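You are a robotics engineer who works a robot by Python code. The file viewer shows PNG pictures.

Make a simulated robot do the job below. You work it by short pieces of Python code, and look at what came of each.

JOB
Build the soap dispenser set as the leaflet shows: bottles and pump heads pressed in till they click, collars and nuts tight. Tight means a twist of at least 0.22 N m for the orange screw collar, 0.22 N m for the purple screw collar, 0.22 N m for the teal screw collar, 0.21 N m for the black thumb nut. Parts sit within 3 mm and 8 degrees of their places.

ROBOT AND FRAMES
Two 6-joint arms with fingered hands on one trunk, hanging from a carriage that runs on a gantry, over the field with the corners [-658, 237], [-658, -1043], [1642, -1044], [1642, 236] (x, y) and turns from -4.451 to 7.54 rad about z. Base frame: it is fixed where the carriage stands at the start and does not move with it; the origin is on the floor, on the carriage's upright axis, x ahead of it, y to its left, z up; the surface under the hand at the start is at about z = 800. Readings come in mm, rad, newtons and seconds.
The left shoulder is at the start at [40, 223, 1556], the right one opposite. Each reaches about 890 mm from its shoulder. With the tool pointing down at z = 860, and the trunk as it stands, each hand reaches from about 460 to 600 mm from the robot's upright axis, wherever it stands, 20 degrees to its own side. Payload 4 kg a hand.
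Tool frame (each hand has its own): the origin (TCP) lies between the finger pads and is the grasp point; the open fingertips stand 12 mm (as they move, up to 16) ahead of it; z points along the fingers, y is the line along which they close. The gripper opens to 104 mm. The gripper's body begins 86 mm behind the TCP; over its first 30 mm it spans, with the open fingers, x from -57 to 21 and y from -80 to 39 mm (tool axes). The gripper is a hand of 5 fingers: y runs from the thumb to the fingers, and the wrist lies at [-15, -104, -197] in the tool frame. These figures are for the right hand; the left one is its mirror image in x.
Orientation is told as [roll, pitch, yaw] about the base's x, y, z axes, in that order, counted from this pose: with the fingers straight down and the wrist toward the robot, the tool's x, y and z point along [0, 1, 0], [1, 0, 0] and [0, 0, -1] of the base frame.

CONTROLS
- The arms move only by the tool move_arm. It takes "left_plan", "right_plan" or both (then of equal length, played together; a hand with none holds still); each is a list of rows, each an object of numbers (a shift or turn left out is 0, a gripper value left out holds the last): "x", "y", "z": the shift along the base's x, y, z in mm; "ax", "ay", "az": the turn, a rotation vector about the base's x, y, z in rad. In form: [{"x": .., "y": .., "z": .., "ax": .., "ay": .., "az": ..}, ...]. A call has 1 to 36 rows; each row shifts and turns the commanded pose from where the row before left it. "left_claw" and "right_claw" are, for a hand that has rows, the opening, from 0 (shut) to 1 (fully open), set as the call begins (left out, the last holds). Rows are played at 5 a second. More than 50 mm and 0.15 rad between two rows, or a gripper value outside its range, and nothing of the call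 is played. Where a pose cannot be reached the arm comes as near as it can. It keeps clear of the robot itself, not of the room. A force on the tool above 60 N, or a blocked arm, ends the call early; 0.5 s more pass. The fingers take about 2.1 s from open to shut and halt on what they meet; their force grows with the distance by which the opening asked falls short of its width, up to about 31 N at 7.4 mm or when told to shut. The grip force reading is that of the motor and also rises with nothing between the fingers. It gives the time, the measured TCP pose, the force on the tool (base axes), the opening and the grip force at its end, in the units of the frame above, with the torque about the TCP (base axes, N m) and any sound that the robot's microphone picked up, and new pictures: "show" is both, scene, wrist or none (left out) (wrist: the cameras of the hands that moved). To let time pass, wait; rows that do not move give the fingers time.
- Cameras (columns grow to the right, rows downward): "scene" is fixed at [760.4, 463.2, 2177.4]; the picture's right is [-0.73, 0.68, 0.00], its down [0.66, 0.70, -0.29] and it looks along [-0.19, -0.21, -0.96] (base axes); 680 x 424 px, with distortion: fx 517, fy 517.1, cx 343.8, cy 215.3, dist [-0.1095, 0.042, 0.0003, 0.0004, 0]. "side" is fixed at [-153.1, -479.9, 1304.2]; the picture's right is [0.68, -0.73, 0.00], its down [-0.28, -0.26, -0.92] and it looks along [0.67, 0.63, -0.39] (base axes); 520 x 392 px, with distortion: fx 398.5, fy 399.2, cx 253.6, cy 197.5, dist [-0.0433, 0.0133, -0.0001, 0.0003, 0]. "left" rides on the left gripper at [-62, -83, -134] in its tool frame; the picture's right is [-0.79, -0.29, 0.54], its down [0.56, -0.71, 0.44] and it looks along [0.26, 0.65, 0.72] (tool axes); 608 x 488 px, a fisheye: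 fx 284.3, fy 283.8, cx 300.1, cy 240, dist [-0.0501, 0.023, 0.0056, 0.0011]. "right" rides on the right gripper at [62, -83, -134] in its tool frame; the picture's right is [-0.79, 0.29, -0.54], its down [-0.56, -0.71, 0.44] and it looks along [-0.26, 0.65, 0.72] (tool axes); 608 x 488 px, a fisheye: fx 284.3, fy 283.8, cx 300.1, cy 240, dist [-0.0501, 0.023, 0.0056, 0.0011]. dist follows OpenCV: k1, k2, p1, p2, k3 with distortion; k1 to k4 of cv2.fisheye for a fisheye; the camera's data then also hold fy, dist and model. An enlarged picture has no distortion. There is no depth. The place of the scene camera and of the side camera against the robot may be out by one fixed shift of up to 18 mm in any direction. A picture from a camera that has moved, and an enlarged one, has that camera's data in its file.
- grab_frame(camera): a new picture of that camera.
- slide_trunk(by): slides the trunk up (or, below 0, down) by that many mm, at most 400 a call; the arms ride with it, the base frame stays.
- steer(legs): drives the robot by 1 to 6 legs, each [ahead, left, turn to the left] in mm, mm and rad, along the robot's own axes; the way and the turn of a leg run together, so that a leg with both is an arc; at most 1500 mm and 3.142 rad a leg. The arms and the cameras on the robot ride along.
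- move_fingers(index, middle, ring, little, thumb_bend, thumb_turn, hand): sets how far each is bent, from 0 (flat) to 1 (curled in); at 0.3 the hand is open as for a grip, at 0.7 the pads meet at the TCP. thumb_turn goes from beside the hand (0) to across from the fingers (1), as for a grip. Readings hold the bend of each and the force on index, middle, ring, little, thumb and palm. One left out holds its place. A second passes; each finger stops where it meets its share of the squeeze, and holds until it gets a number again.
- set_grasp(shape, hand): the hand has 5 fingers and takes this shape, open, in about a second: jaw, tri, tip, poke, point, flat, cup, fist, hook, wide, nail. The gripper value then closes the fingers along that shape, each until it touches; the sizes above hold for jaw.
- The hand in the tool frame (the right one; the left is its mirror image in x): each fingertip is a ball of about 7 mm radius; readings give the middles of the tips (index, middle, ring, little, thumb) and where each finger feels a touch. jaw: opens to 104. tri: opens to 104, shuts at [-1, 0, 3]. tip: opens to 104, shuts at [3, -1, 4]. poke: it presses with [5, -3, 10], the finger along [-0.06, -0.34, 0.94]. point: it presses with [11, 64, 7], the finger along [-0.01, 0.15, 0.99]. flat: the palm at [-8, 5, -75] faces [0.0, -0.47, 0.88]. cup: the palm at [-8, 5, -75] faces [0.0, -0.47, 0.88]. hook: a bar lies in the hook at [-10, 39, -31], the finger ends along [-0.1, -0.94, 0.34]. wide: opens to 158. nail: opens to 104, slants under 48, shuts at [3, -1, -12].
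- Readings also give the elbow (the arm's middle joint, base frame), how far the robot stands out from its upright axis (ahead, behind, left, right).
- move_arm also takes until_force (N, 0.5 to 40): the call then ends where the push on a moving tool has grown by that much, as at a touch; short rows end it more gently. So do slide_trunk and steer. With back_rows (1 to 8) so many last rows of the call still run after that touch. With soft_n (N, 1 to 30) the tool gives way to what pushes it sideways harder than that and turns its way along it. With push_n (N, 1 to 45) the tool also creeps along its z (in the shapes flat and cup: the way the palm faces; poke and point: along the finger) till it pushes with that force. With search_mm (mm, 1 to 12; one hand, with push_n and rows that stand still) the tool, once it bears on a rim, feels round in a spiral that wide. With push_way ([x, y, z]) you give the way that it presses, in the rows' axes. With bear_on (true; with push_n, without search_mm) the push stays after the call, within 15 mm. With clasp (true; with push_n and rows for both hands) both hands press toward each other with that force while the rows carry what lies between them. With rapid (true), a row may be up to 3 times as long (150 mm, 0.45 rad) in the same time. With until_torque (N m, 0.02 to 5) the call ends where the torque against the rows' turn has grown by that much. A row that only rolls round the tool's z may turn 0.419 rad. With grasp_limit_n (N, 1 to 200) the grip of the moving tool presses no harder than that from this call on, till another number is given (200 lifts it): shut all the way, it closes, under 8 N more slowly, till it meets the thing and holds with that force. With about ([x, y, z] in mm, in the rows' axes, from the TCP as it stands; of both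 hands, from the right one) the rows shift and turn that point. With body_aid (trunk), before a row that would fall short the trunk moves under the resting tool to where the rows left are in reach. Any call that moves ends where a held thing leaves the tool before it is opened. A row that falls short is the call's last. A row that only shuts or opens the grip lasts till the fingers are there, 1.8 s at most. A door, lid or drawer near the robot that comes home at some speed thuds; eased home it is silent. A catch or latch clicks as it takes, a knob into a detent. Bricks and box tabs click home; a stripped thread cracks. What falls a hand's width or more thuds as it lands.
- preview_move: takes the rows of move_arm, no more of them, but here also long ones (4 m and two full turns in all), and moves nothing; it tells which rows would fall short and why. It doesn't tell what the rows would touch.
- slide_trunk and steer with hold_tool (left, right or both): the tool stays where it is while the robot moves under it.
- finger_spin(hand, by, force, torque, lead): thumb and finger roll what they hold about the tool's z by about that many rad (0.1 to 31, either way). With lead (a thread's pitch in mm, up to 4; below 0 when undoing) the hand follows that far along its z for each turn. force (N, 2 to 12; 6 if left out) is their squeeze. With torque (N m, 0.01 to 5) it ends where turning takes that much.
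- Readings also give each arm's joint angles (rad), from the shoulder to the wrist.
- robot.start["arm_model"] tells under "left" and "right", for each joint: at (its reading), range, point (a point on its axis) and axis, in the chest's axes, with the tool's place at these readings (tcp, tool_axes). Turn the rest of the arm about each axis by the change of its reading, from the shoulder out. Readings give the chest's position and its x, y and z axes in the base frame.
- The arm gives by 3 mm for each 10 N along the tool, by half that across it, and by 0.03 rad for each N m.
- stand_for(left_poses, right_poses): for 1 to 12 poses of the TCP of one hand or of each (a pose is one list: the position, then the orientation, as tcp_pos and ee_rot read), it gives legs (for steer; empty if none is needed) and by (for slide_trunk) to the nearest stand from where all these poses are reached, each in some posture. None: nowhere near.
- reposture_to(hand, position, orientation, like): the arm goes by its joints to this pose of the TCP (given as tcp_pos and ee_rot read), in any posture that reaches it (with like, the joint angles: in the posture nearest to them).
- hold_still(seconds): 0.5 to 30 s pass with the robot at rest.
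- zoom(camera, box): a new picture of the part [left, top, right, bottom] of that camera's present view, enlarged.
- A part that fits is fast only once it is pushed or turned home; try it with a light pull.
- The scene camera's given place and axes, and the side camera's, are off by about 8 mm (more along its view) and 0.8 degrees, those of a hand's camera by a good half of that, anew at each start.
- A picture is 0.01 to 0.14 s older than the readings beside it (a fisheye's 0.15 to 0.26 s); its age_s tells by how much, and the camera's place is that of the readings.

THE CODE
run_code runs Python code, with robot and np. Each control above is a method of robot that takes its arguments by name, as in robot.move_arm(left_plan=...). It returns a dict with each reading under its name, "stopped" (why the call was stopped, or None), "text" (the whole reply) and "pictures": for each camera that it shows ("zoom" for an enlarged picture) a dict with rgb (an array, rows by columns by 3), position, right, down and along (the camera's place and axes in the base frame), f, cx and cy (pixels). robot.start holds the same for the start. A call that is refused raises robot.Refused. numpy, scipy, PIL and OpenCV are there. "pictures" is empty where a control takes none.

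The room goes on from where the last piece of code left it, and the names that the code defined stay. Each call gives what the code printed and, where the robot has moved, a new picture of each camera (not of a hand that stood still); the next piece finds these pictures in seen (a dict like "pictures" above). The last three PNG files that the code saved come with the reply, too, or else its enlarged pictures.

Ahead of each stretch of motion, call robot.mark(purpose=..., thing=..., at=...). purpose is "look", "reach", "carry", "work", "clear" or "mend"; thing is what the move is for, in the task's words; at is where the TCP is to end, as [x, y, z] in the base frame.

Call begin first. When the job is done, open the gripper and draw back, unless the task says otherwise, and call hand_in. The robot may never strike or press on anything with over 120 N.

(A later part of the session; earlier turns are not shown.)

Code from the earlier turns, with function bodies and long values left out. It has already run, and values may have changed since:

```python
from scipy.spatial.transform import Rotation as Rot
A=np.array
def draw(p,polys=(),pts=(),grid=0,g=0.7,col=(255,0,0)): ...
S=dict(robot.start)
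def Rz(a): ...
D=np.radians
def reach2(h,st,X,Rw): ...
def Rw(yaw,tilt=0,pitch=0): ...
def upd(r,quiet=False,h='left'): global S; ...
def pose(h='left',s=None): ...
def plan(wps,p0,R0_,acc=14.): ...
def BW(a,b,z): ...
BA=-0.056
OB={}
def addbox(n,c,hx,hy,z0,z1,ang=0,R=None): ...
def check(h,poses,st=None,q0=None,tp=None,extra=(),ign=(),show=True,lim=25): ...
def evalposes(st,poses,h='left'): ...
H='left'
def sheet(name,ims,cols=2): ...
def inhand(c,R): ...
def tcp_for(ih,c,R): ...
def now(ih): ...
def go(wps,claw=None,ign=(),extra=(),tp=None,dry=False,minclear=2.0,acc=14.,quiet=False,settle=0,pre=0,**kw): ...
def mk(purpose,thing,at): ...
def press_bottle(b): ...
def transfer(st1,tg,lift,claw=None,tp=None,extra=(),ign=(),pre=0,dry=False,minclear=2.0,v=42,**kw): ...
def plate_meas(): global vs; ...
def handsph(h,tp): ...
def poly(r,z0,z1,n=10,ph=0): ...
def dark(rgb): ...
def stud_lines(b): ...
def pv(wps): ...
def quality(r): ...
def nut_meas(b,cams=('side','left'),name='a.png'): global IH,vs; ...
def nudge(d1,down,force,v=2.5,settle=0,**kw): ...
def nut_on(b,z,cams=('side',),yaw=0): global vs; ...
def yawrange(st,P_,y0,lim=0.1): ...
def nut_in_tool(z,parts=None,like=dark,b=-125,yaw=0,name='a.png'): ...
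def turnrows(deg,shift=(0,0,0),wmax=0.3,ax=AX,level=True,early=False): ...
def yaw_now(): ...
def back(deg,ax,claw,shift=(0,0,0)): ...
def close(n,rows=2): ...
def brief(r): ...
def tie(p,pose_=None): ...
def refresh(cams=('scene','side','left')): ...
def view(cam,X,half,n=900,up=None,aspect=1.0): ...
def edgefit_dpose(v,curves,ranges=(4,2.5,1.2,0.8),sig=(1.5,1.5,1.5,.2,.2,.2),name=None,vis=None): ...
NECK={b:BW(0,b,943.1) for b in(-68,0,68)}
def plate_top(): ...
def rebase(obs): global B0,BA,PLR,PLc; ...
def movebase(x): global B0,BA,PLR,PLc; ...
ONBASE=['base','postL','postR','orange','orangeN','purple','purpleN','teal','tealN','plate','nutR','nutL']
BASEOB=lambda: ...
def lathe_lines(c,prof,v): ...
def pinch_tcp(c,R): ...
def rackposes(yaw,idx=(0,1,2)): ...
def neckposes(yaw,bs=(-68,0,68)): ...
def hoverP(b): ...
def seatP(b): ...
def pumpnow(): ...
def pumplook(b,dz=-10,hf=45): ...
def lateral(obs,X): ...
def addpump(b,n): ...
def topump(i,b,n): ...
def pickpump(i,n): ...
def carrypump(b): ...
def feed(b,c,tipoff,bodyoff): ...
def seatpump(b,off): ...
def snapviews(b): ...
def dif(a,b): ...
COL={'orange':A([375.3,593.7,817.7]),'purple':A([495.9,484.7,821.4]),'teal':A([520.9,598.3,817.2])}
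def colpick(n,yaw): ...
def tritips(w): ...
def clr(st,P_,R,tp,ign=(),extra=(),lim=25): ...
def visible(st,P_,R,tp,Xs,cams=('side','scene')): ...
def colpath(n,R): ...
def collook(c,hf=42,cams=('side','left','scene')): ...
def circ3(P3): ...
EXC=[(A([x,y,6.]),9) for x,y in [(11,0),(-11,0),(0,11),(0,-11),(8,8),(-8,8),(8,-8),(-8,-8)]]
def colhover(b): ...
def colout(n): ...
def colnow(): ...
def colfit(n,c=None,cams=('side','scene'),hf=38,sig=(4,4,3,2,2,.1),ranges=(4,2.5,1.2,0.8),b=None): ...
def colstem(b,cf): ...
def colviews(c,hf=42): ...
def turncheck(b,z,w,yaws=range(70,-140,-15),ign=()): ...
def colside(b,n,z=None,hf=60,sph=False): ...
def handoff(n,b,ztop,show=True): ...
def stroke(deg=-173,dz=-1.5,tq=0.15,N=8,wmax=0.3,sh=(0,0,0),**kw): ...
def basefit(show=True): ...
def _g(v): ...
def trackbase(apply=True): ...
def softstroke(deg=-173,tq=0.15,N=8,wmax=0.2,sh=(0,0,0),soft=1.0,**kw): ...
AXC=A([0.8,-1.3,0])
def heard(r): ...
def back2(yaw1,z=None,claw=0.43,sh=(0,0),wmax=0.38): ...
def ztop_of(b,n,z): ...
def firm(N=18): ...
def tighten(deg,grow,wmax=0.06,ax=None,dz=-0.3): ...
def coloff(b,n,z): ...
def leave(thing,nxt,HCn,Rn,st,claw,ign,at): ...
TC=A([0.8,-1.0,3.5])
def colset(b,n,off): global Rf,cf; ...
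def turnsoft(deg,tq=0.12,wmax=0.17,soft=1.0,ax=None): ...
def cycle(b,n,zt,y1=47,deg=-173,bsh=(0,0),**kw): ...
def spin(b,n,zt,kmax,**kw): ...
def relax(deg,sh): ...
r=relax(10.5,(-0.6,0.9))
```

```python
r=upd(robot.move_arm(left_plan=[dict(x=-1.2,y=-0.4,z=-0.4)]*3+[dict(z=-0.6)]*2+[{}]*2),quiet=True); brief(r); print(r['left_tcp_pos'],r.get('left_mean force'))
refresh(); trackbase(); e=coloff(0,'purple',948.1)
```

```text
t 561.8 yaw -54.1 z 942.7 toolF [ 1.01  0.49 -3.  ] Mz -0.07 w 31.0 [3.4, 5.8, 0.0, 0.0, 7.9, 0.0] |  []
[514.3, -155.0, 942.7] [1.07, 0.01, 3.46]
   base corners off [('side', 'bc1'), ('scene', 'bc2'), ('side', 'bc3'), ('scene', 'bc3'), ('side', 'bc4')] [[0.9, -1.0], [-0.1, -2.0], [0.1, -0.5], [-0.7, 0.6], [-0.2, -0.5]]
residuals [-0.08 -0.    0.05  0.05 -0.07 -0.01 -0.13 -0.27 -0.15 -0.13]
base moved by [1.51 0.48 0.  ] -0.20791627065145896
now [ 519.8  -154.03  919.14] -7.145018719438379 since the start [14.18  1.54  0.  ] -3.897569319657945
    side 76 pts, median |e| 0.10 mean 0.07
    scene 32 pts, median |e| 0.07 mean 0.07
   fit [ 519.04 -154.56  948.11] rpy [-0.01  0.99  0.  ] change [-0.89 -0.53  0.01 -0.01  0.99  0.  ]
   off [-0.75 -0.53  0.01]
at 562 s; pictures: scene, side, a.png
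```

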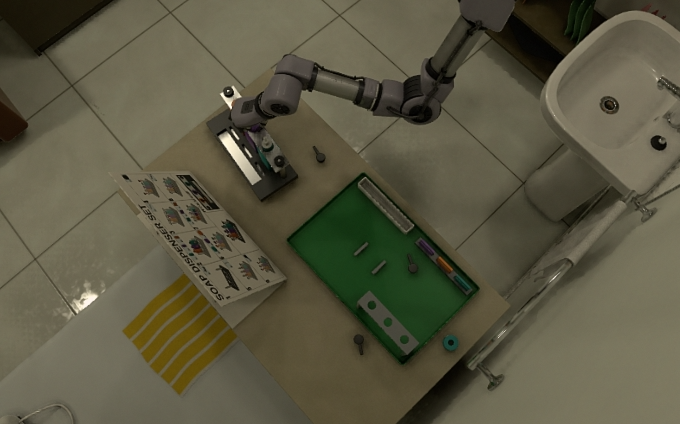

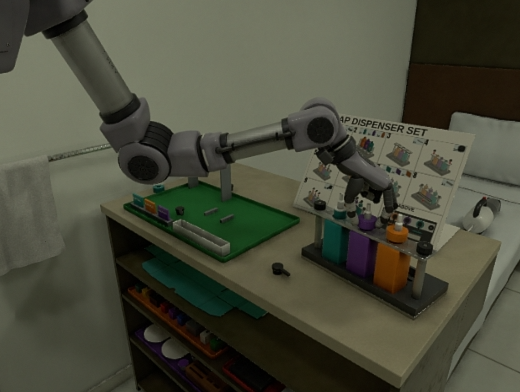

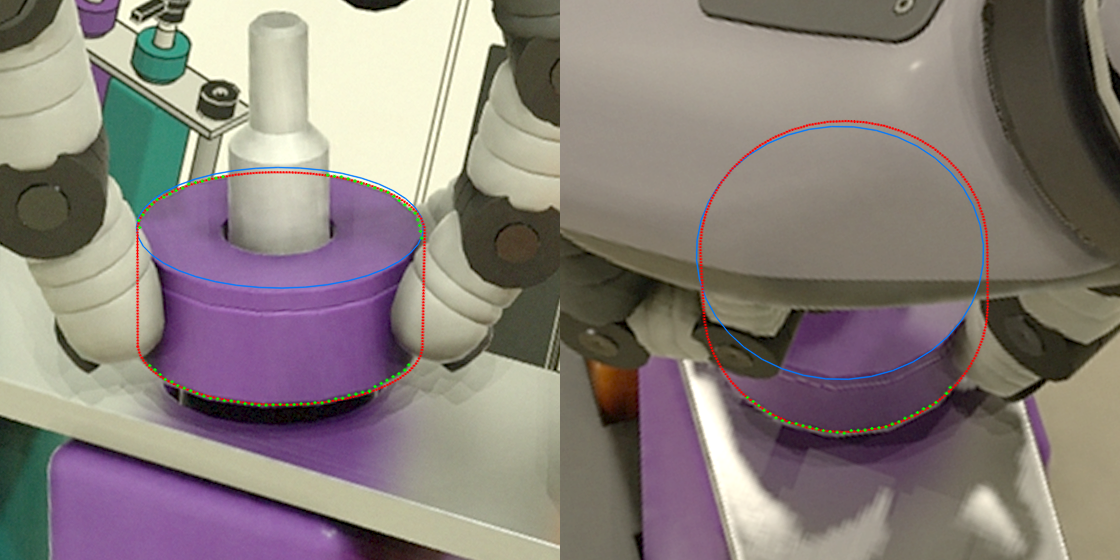

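```python
r=upd(robot.move_arm(left_plan=[dict(x=0.25,y=0.05,z=-0.6,az=-0.015)]*2+[dict(z=-0.8)]*5,until_force=6),quiet=True); brief(r); print(r['left_tcp_pos'],r['left_force'])
refresh(); trackbase(); e=coloff(0,'purple',948.1)
```

```text
t 563.7 yaw -56.1 z 942.7 toolF [ 0.91  0.26 -1.7 ] Mz -0.04 w 31.0 [3.1, 5.7, 0.0, 0.0, 8.1, 0.0] | stopped in row 7 (left hand): the force on the tool changed by as much []
[514.6, -155.0, 942.7] [0.9, 0.3, 1.7]
   base corners off [('side', 'bc1'), ('scene', 'bc2'), ('side', 'bc3'), ('scene', 'bc3'), ('side', 'bc4')] [[0.0, -0.0], [0.0, 0.1], [0.1, 0.1], [0.1, 0.2], [0.1, 0.2]]
    side 76 pts, median |e| 0.12 mean 0.07
    scene 32 pts, median |e| 0.07 mean 0.07
   fit [ 518.97 -154.72  948.12] rpy [-0.01  1.   -0.  ] change [-0.96 -0.69  0.02 -0.01  1.    0.  ]
   off [-0.82 -0.69  0.02]
at 564 s; pictures: scene, side, a.png
```

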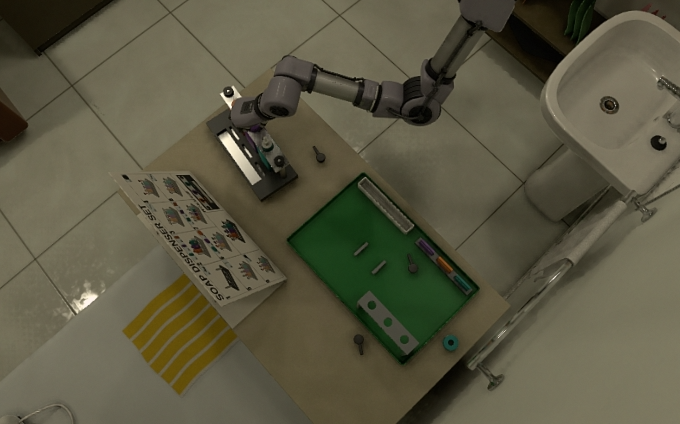

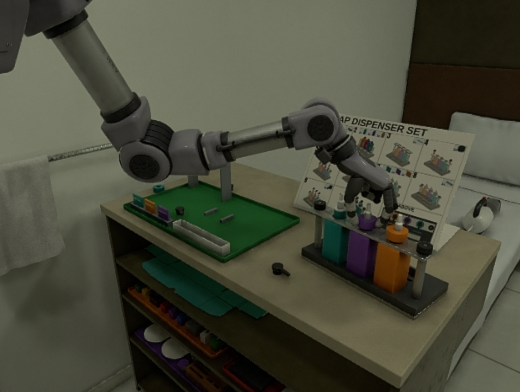

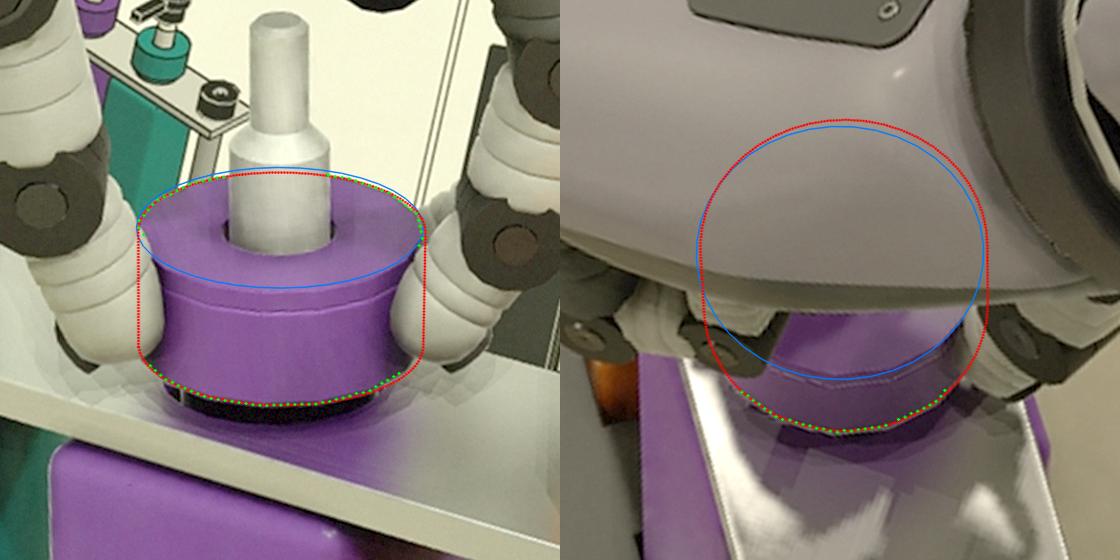

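```python
def sq(b,z,h=23.5,ang=0): return [BW(0,b,z)+Rz(BA+ang)@A([x,y,0]) for x,y in ((-h,-h),(h,-h),(h,h),(-h,h),(-h,-h))]
def bottlelook():
    refresh(); ims=[]
    for b in (68,0,-68):
        v=view('side',BW(-15,b,835),40,560); ims.append(draw(v,[sq(b,826.6,24.4)]+[[BW(-23.5,b+23.5,826),BW(-23.5,b+23.5,870)],[BW(-23.5,b-23.5,826),BW(-23.5,b-23.5,870)]],g=0.5))
    for b in (68,0,-68):
        v=view('side',BW(-15,b,905),40,560); ims.append(draw(v,[[BW(-23.5,b+23.5,880),BW(-23.5,b+23.5,918)],[BW(-23.5,b-23.5,880),BW(-23.5,b-23.5,918)]],g=0.5))
    sheet('a.png',ims,3)
bottlelook()
```

```text
at 564 s; pictures: a.png
```

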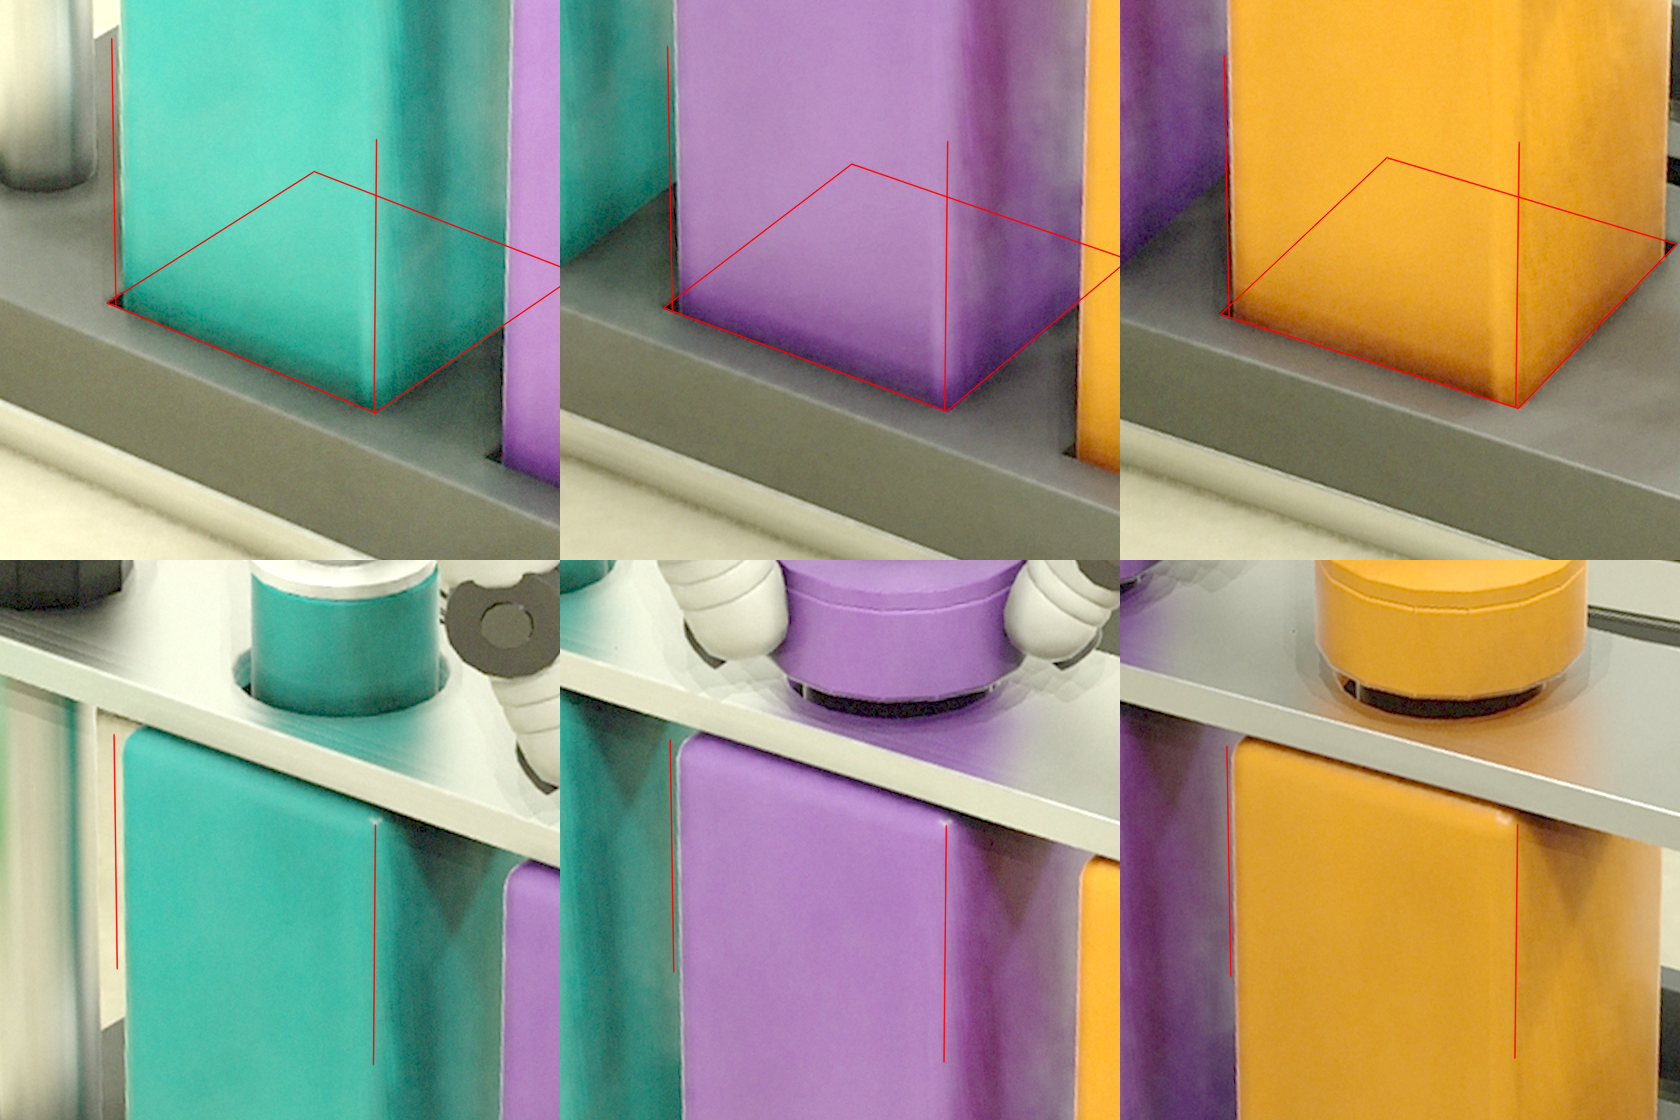

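```python
rows=turnrows(-4.0,shift=(0.6,0.3,-1.2),wmax=0.015,ax=A([1.5,-1.0,0]))
r=upd(robot.move_arm(left_plan=rows+[{}]*2),quiet=True); brief(r); print(len(rows),r['left_tcp_pos'],r.get('left_mean force'))
bottlelook()
```

```text
t 565.3 yaw -59.5 z 942.5 toolF [-0.1   0.77 -4.9 ] Mz 0.05 w 31.0 [3.0, 5.8, 0.0, 0.0, 8.3, 0.0] |  ['heard: snap']
6 [515.5, -153.7, 942.5] [1.51, 0.8, 4.59]
at 565 s; pictures: scene, left, side, a.png
```

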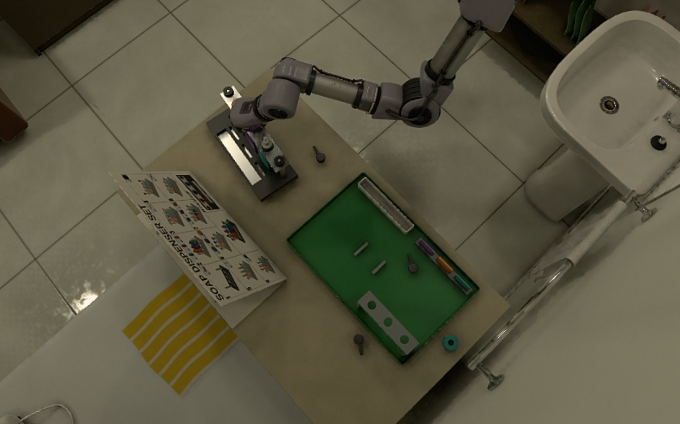

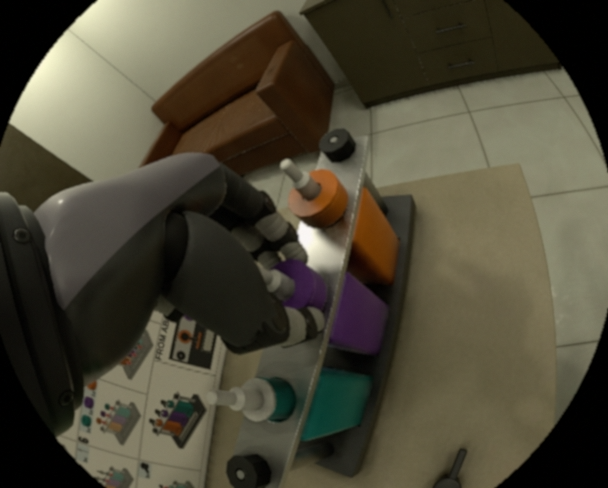

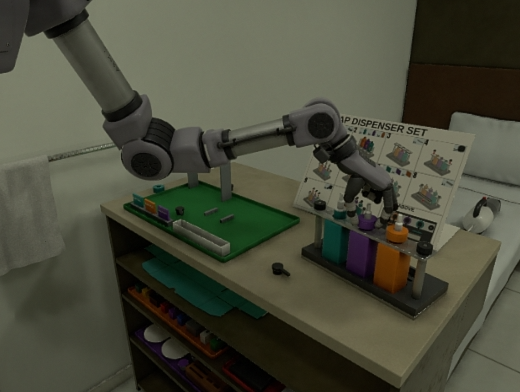

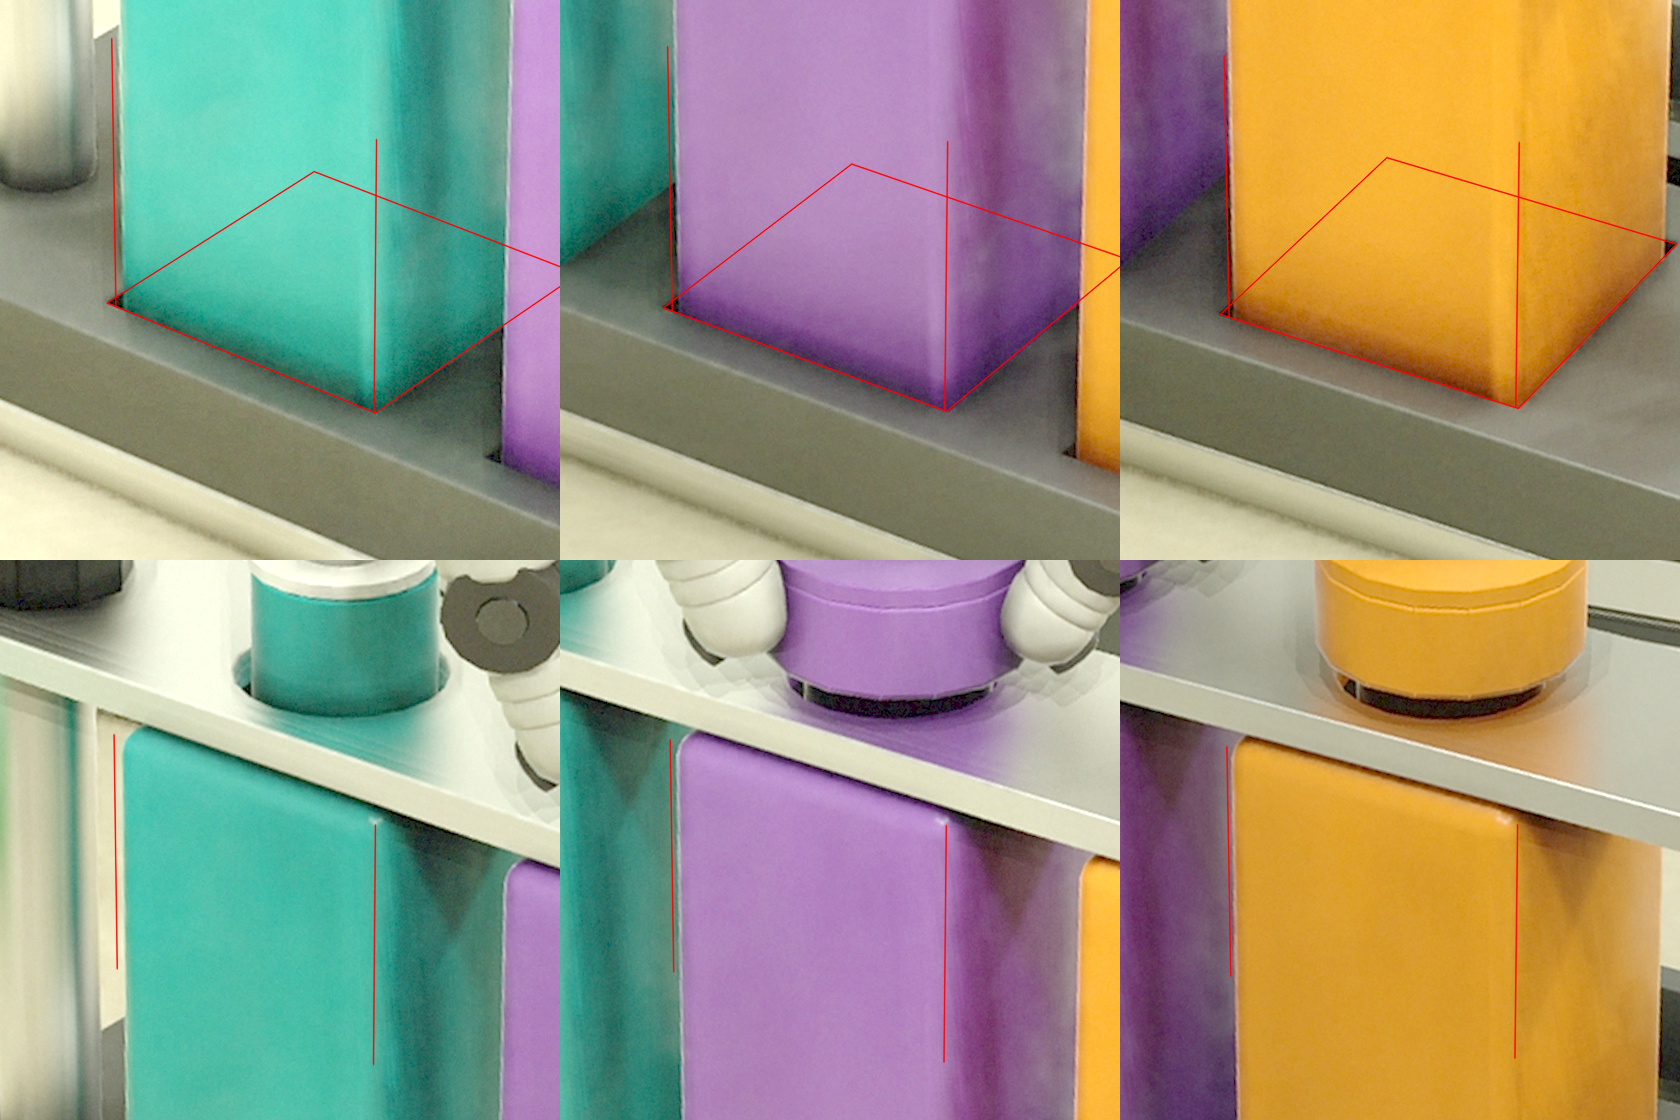

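```python
addbox('colPn',NECK[0],18,18,931,948.2,BA); ONBASE.append('colPn')
RC=Rw(31); wps,G=colpath('teal',RC); ST_C3=(-50,45,D(-9),1400)
HCn=A([505,490,1003.]); print(clr(ST_C3,G,RC,tritips(52),ign=('table','gtray','colT'),lim=50),evalposes(ST_C3,[(HCn,RC)]))
rr=reach2(H,ST_C3,HCn,RC); check(H,plan(wps,HCn,RC),st=ST_C3,q0=rr[0],tp=tritips(52),ign=('table','colT'),lim=40)
leave('purple screw collar','teal screw collar',HCn,RC,ST_C3,0.49,('colPn','pumpP','purpleN'),G)
```

```text
(0.35, {'rim4': (11, 'hand27'), 'rail': (27, 'hand4')}) [0.54]
left 12 rows; unreachable [] margins [1.19 0.95 0.76 2.62 0.71 2.17] min|q6| 0.61 max dq 0.14 near: {'rack': (27.2, 'hand12', 3), 'rleg2': (27.6, 'hand12', 3), 'rail': (11.4, 'hand6', 8), 'rim4': (10.7, 'hand27', 11), 'gtray': (12.9, 'hand27', 11)}
left 12 rows; unreachable [] margins [1.19 0.78 0.7  2.38 0.67 2.16] min|q6| 1.21 max dq 0.13 near: {'orangeN': (17.7, 'hand11', 0), 'purple': (23.3, 'hand15', 0), 'tealN': (24.0, 'hand27', 0), 'plate': (16.7, 'hand15', 0), 'pumpO': (16.2, 'hand13', 0), 'colOn': (11.8, 'hand11', 0), 'pumpT': (16.1, 'hand27', 5)}
   arm first to [ 584.95  -14.   1003.2 ]
sweep [61.01 47.11  0.75] near: {}
left 12 rows; unreachable [] margins [1.19 0.78 0.7  2.38 0.67 2.16] min|q6| 1.21 max dq 0.13 near: {'orangeN': (17.7, 'hand11', 0), 'purple': (23.3, 'hand15', 0), 'tealN': (24.0, 'hand27', 0), 'plate': (16.7, 'hand15', 0), 'pumpO': (16.2, 'hand13', 0), 'colOn': (11.8, 'hand11', 0), 'pumpT': (16.1, 'hand27', 5)}
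t 570.0 stop: None | tcp [582.5, -13.6, 999.8] rot [ -0.2   0.3 -11.9] F [0.5, -0.6, 0.4] M [0.0, 0.01, -0.02] w 50.7 gf 0.0 [0.0, 0.0, 0.1, 0.1, 0.0, 0.1]
   >> left joints allow a turn about the tool's z of: [2.618, -1.396]
   off target [-2.45  0.4  -3.4 ] [-0.17  0.33 -0.21]
[]
sweep [61.23 47.36  0.75] near: {}
t 572.4 stop: None | tcp [507.4, 483.5, 1000.7] rot [-0.1  0.  30.1] F [0.1, -0.6, -0.8] M [0.03, -0.02, 0.01] w 50.7 gf 0.2 [0.0, 0.0, 0.0, 0.0, 0.1, 0.1]
   stand [ -52.3   43.8   -9.5 1399.8]
[ 2.4 -6.5 -2.3] 30.137580023881302 []
at 572 s; pictures: scene, right, left, side
```

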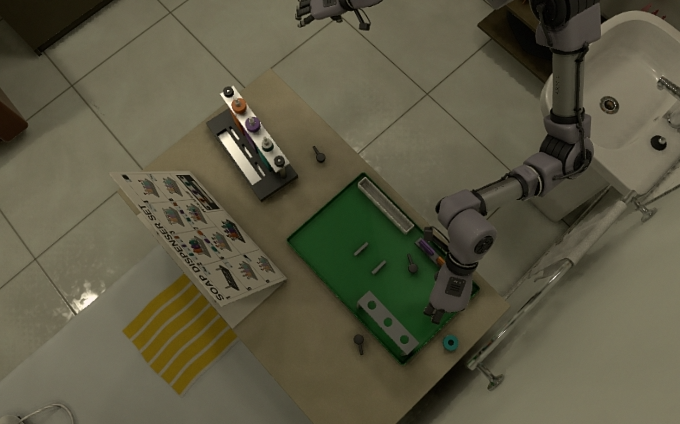

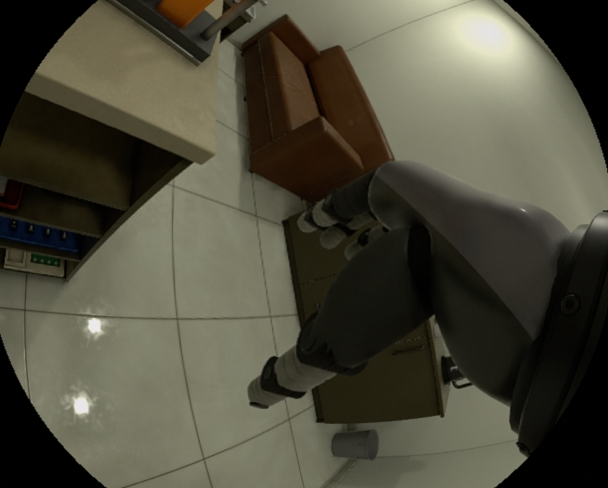

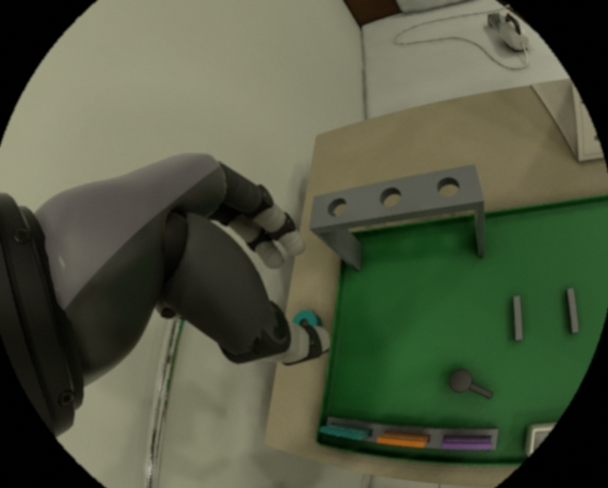

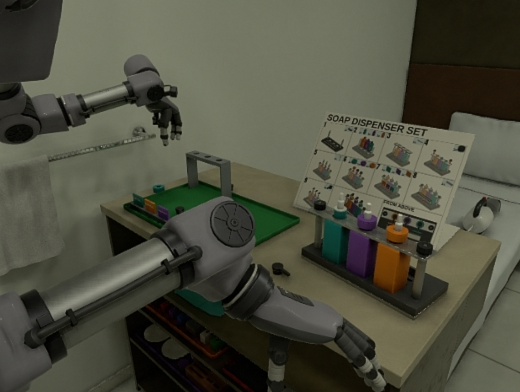

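```python
G=COL['teal']-[0,0,6.0]-RC@TC
wps=[(A([G[0]-2,548,872]),RC,35,25),(G+[0,0,24],RC,18,12),(G,RC,9)]
r=go(wps,tp=tritips(52),ign=('table','colT'),minclear=5,settle=1)
vs=collook(COL['teal'],45)
```

```text
left 12 rows; unreachable [] margins [1.19 0.95 0.77 2.61 0.71 2.17] min|q6| 0.61 max dq 0.13 near: {'rail': (12.6, 'hand6', 8), 'rim4': (10.7, 'hand27', 11), 'gtray': (12.9, 'hand27', 11)}
t 575.3 stop: None | tcp [522.7, 600.3, 815.2] rot [ 0.1  0.1 31.2] F [-0.6, 0.8, 0.1] M [0.0, 0.03, 0.01] w 50.7 gf 0.2 [0.0, 0.0, 0.0, 0.0, 0.0, 0.0]
   >> left joints allow a turn about the tool's z of: [0.524, -0.873]
   off target [0.53 2.17 0.5 ] [0.07 0.11 0.17]
at 575 s; pictures: scene, left, side, a.png
```

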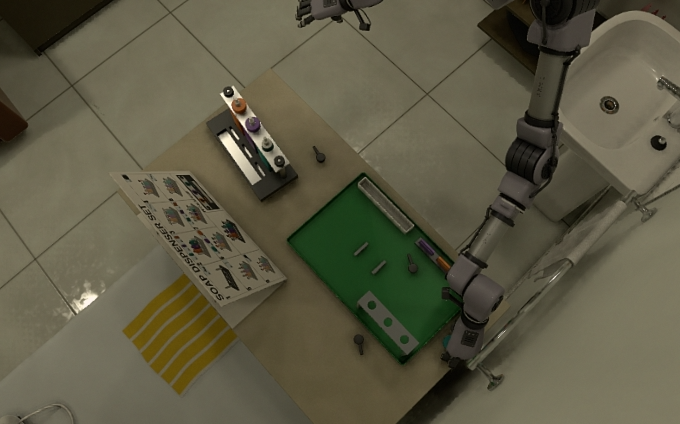

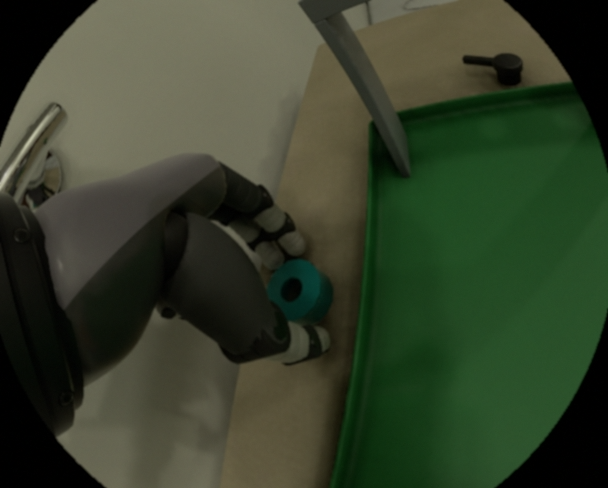

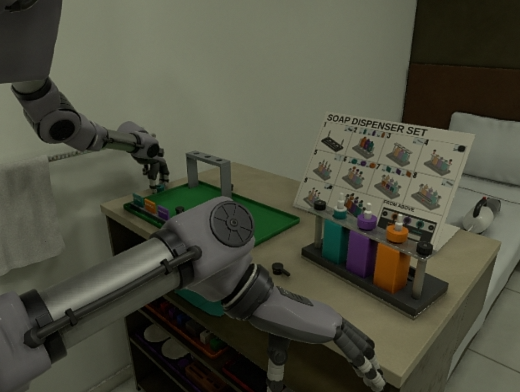

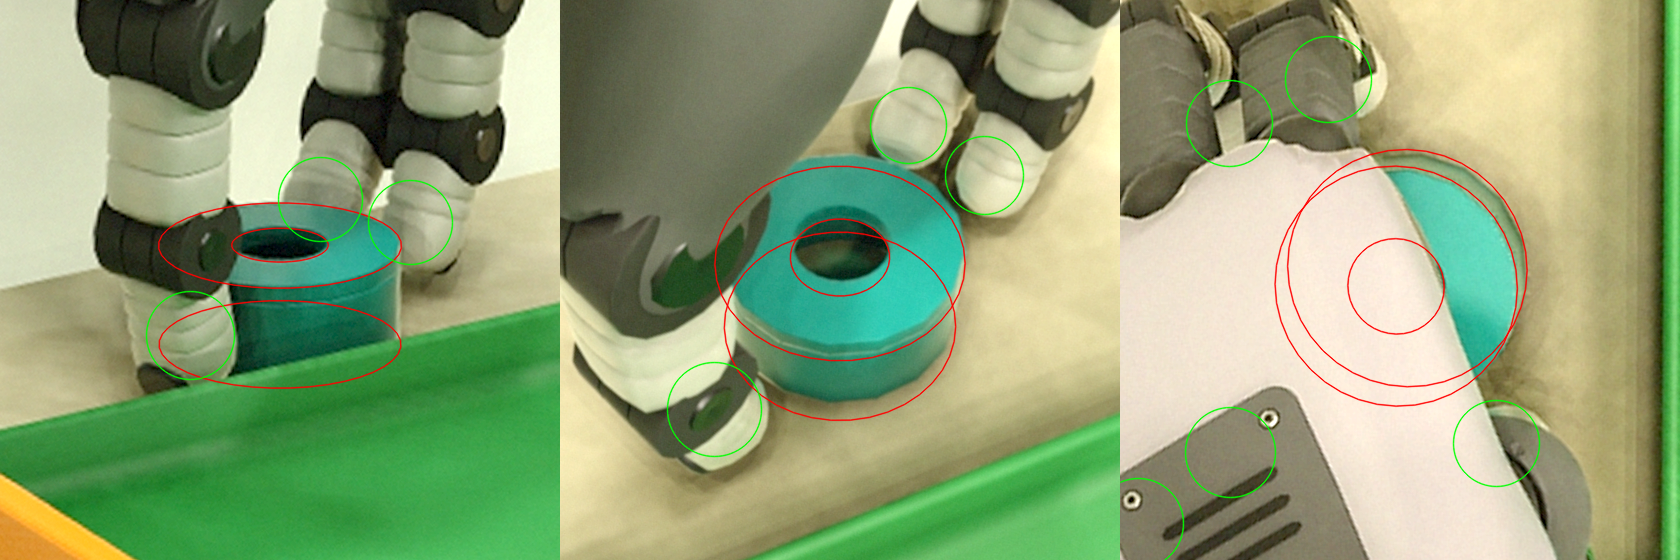

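```python
r=close(8,rows=1); brief(r); print(S['left_fingertips'])
assert 28<r['left_gripper_width']<37
OB.pop('colT',None); RS=Rw(45); ST_N4=(-150,25,D(-50),1400)
print(yawrange(ST_N4,NECK[68]+[0,0,3],-30),yawrange(ST_N4,NECK[68]+[0,0,65],-30))
p0,R_=pose(); out=[(p0+[0,0,26],R_,14,12),(A([p0[0]-8,543,875]),R_,30,25)]
q=transfer(ST_N4,(colhover(68),RS),out,extra=EXC,ign=('table',),dry=True)
```

```text
t 576.6 yaw 31.2 z 815.2 toolF [0.12 0.19 0.8 ] Mz -0.03 w 29.5 [3.2, 0.8, 0.0, 0.0, 3.9, 0.0] |  []
[[-6.3, 19.9, 3.8], [10.2, 21.0, 4.4], [26.1, -7.2, -56.4], [42.1, -8.7, -61.9], [-0.4, -26.9, 3.0]]
[-144, 84] [-138, 54]
   arm first to [ 537.6   400.72 1007.1 ] [ 0.  0. 86.]
left 14 rows; unreachable [] margins [1.25 0.57 0.83 2.35 0.19 1.56] min|q6| 0.65 max dq 0.14 near: {'gtray': (22.5, 'hand27', 0), 'rim4': (16.5, 'hand27', 0), 'rail': (10.5, 'hand6', 1)}
sweep [-78.35 -66.48  -0.71] near: {'pumpT': (13.1, 'l:held', 1.0), 'pumpP': (39.5, 'l:hand27', 1.0)}
at 577 s; pictures: scene, left, side
```

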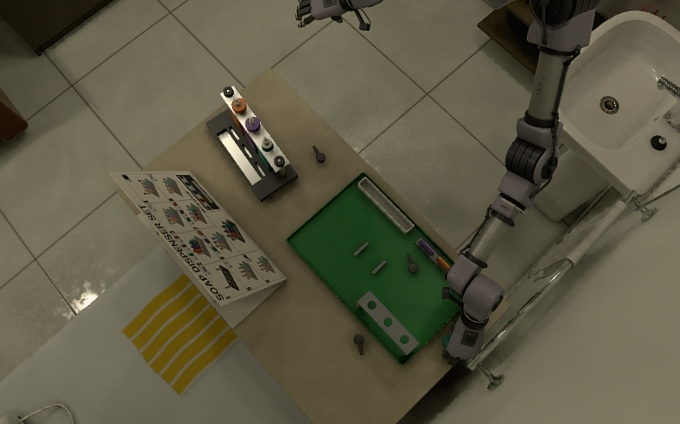

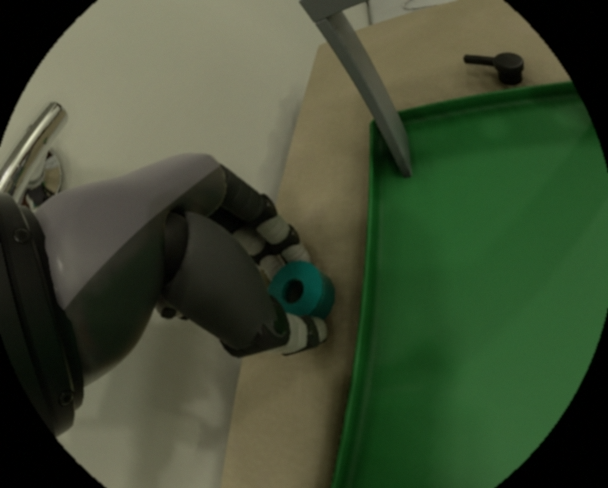

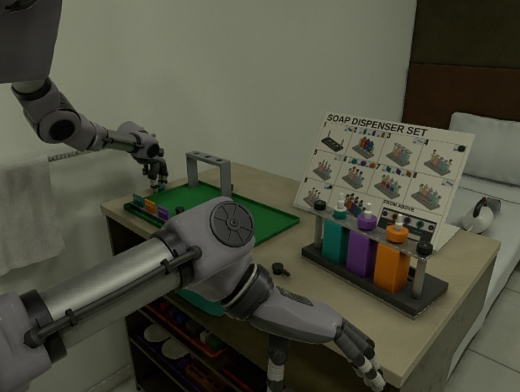

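```python
mk('carry','teal screw collar',NECK[68]+[0,0,8])
r=transfer(ST_N4,(colhover(68),RS),out,extra=EXC,ign=('table',),pre=1)
print(pose()[0]-colhover(68),yaw_now(),S['left_fingertips'],S['left_finger forces'])
refresh(); trackbase()
cf,Rf=colfit('teal',cams=('side','scene','left'),b=68)
```

```text
arm first to [ 537.6   400.72 1007.1 ] [ 0.  0. 86.]
left 14 rows; unreachable [] margins [1.25 0.57 0.83 2.35 0.19 1.56] min|q6| 0.65 max dq 0.14 near: {'gtray': (22.5, 'hand27', 0), 'rim4': (16.5, 'hand27', 0), 'rail': (10.5, 'hand6', 1)}
sweep [-78.35 -66.48  -0.71] near: {'pumpT': (13.1, 'l:held', 1.0), 'pumpP': (39.5, 'l:hand27', 1.0)}
left 14 rows; unreachable [] margins [1.25 0.57 0.83 2.35 0.19 1.56] min|q6| 0.65 max dq 0.14 near: {'gtray': (22.5, 'hand27', 0), 'rim4': (16.5, 'hand27', 0), 'rail': (10.5, 'hand6', 1)}
t 580.1 stop: None | tcp [536.7, 400.0, 1006.3] rot [-0.3 -0.2 85.4] F [-0.4, -0.2, 0.5] M [0.02, -0.02, 0.01] w 27.3 gf 7.7 [5.6, 3.3, 0.1, 0.1, 8.4, 0.1]
   >> left joints allow a turn about the tool's z of: [3.316, -0.524]
   off target [-0.9  -0.72 -0.8 ] [ 0.14 -0.36 -0.19]
sweep [-78.35 -66.48  -0.71] near: {'pumpT': (12.3, 'l:held', 1.0), 'pumpP': (39.8, 'l:hand27', 1.0)}
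t 582.6 stop: None | tcp [530.2, -82.3, 1005.7] rot [-0.3 -0.1 45. ] F [-0.3, -0.8, 0.2] M [-0.02, -0.02, 0.02] w 27.2 gf 8.2 [6.0, 2.6, 0.0, 0.1, 8.2, 0.0]
   stand [-149.    26.4  -49.6 1401.4]
[ 0.67  4.12 -0.8 ] 45.034482697282705 [[-6.6, 19.9, 5.3], [9.7, 20.3, 4.0], [26.9, -3.6, -66.1], [43.2, -6.9, -70.1], [1.1, -24.4, 2.4]] [6.0, 2.6, 0.0, 0.1, 8.2, 0.0]
   base corners off [('side', 'bc1'), ('scene', 'bc2'), ('side', 'bc3'), ('scene', 'bc3'), ('side', 'bc4')] [[0.0, -0.0], [0.0, 0.1], [0.1, 0.1], [0.1, 0.2], [0.1, 0.2]]
    side 88 pts, median |e| 0.16 mean 0.03
    scene 4 pts, median |e| 0.62 mean 0.62
    left 69 pts, median |e| 0.24 mean -0.13
   fit [ 529.46  -83.71 1010.56] rpy [0.24 2.61 0.01] change [ 0.16 -1.22  2.37  0.24  2.61  0.  ]
   axis [ 0.05 -0.    1.  ] in hand [-0.5  -1.51 -4.86] ('off neck', array([ 1.21,  2.85, 67.46]))
at 583 s; pictures: scene, right, left, side, a.png
```

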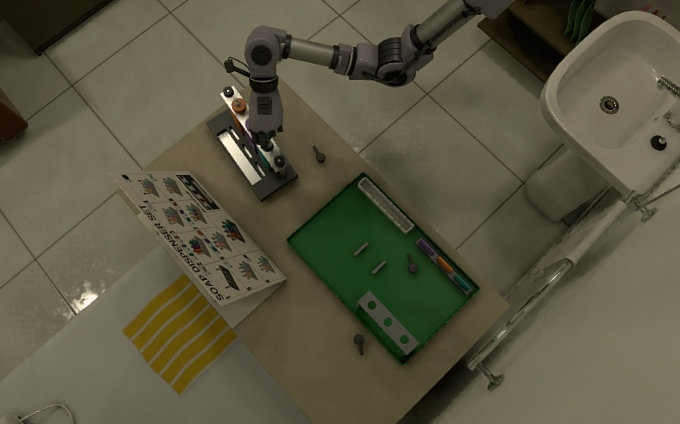

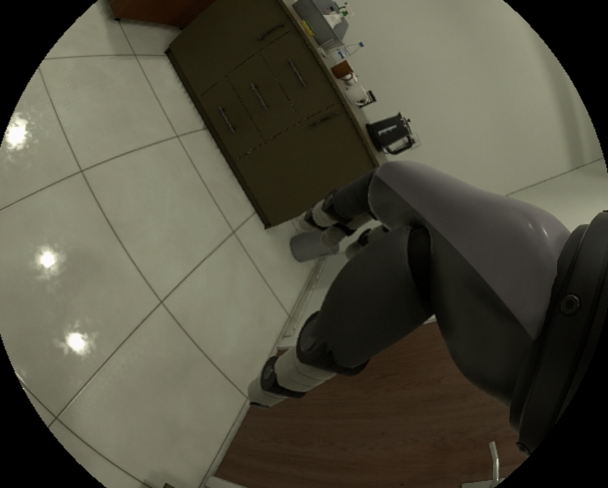

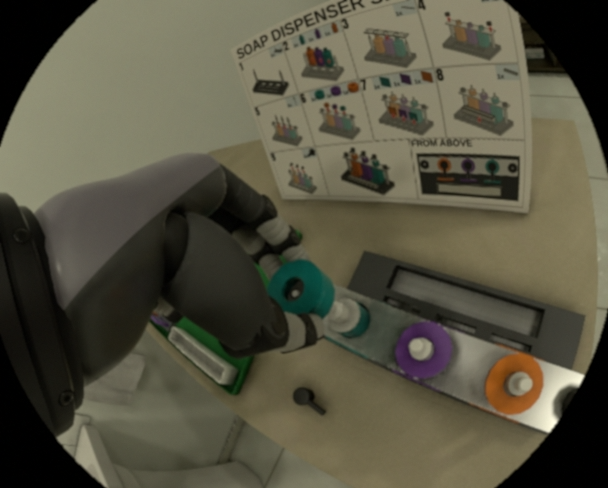

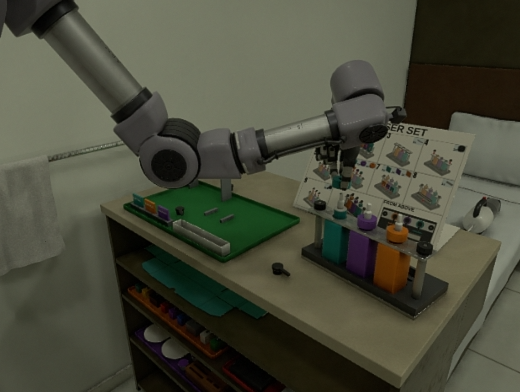

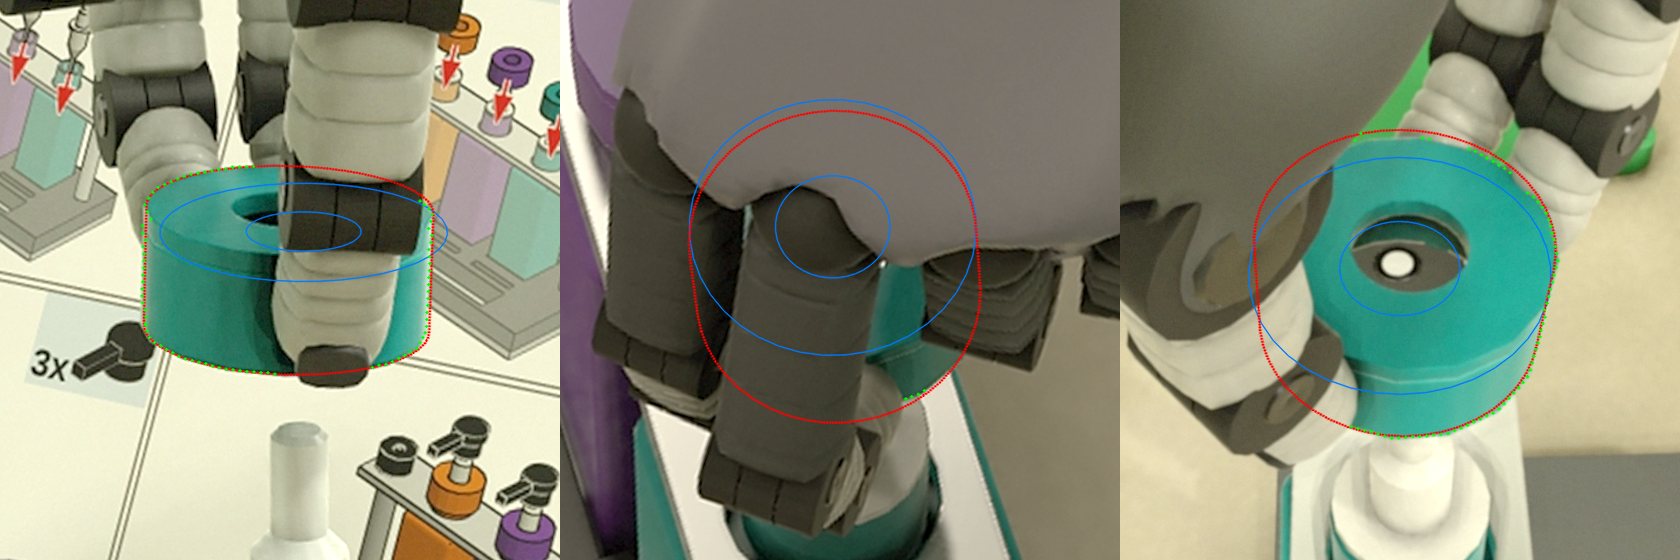

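```python
IHC=inhand(cf,Rf)
Rt=Rot.from_rotvec([0,D(0.2),0]).as_matrix()
P1,R1=tcp_for(IHC,A([NECK[68][0]+1.0,NECK[68][1]+0.6,cf[2]-10]),Rt)
P2=P1+[0,0,968-(cf[2]-10)]
r=go([(P1,R1,7,4),(P2,R1,12)],acc=5,settle=3,ign=('pumpT',))
cf,Rf=colfit('teal',c=now(IHC)[0],cams=('side','scene','left'),b=68,hf=42)
```

```text
left 6 rows; unreachable [] margins [1.58 0.54 1.15 2.31 0.22 1.46] min|q6| 1.68 max dq 0.03 near: {'tealN': (9.2, 'hand27', 5), 'nutL': (20.8, 'hand15', 5), 'postL': (24.1, 'hand15', 5)}
t 584.5 stop: None | tcp [529.8, -84.7, 964.2] rot [-2.2 -1.6 45.1] F [-0.2, -0.5, -0.8] M [-0.02, -0.02, -0.03] w 27.2 gf 7.8 [6.0, 2.7, 0.0, 0.0, 8.1, 0.0]
   >> left joints allow a turn about the tool's z of: [3.665, -1.396]
   off target [-0.4  -0.13  1.03] [-0.04 -0.06  0.09]
    side 80 pts, median |e| 0.14 mean 0.08
    scene 1 pts, median |e| 0.64 mean -0.64
    left 76 pts, median |e| 0.23 mean 0.14
   fit [529.24 -85.53 968.01] rpy [-0.07  0.58 -0.  ] change [ 0.31  0.54 -1.02 -0.07  0.58 -0.  ]
   axis [0.01 0.   1.  ] in hand [-0.34 -0.88 -3.83] ('off neck', array([ 0.99,  1.03, 24.91]))
at 585 s; pictures: scene, left, side, a.png
```

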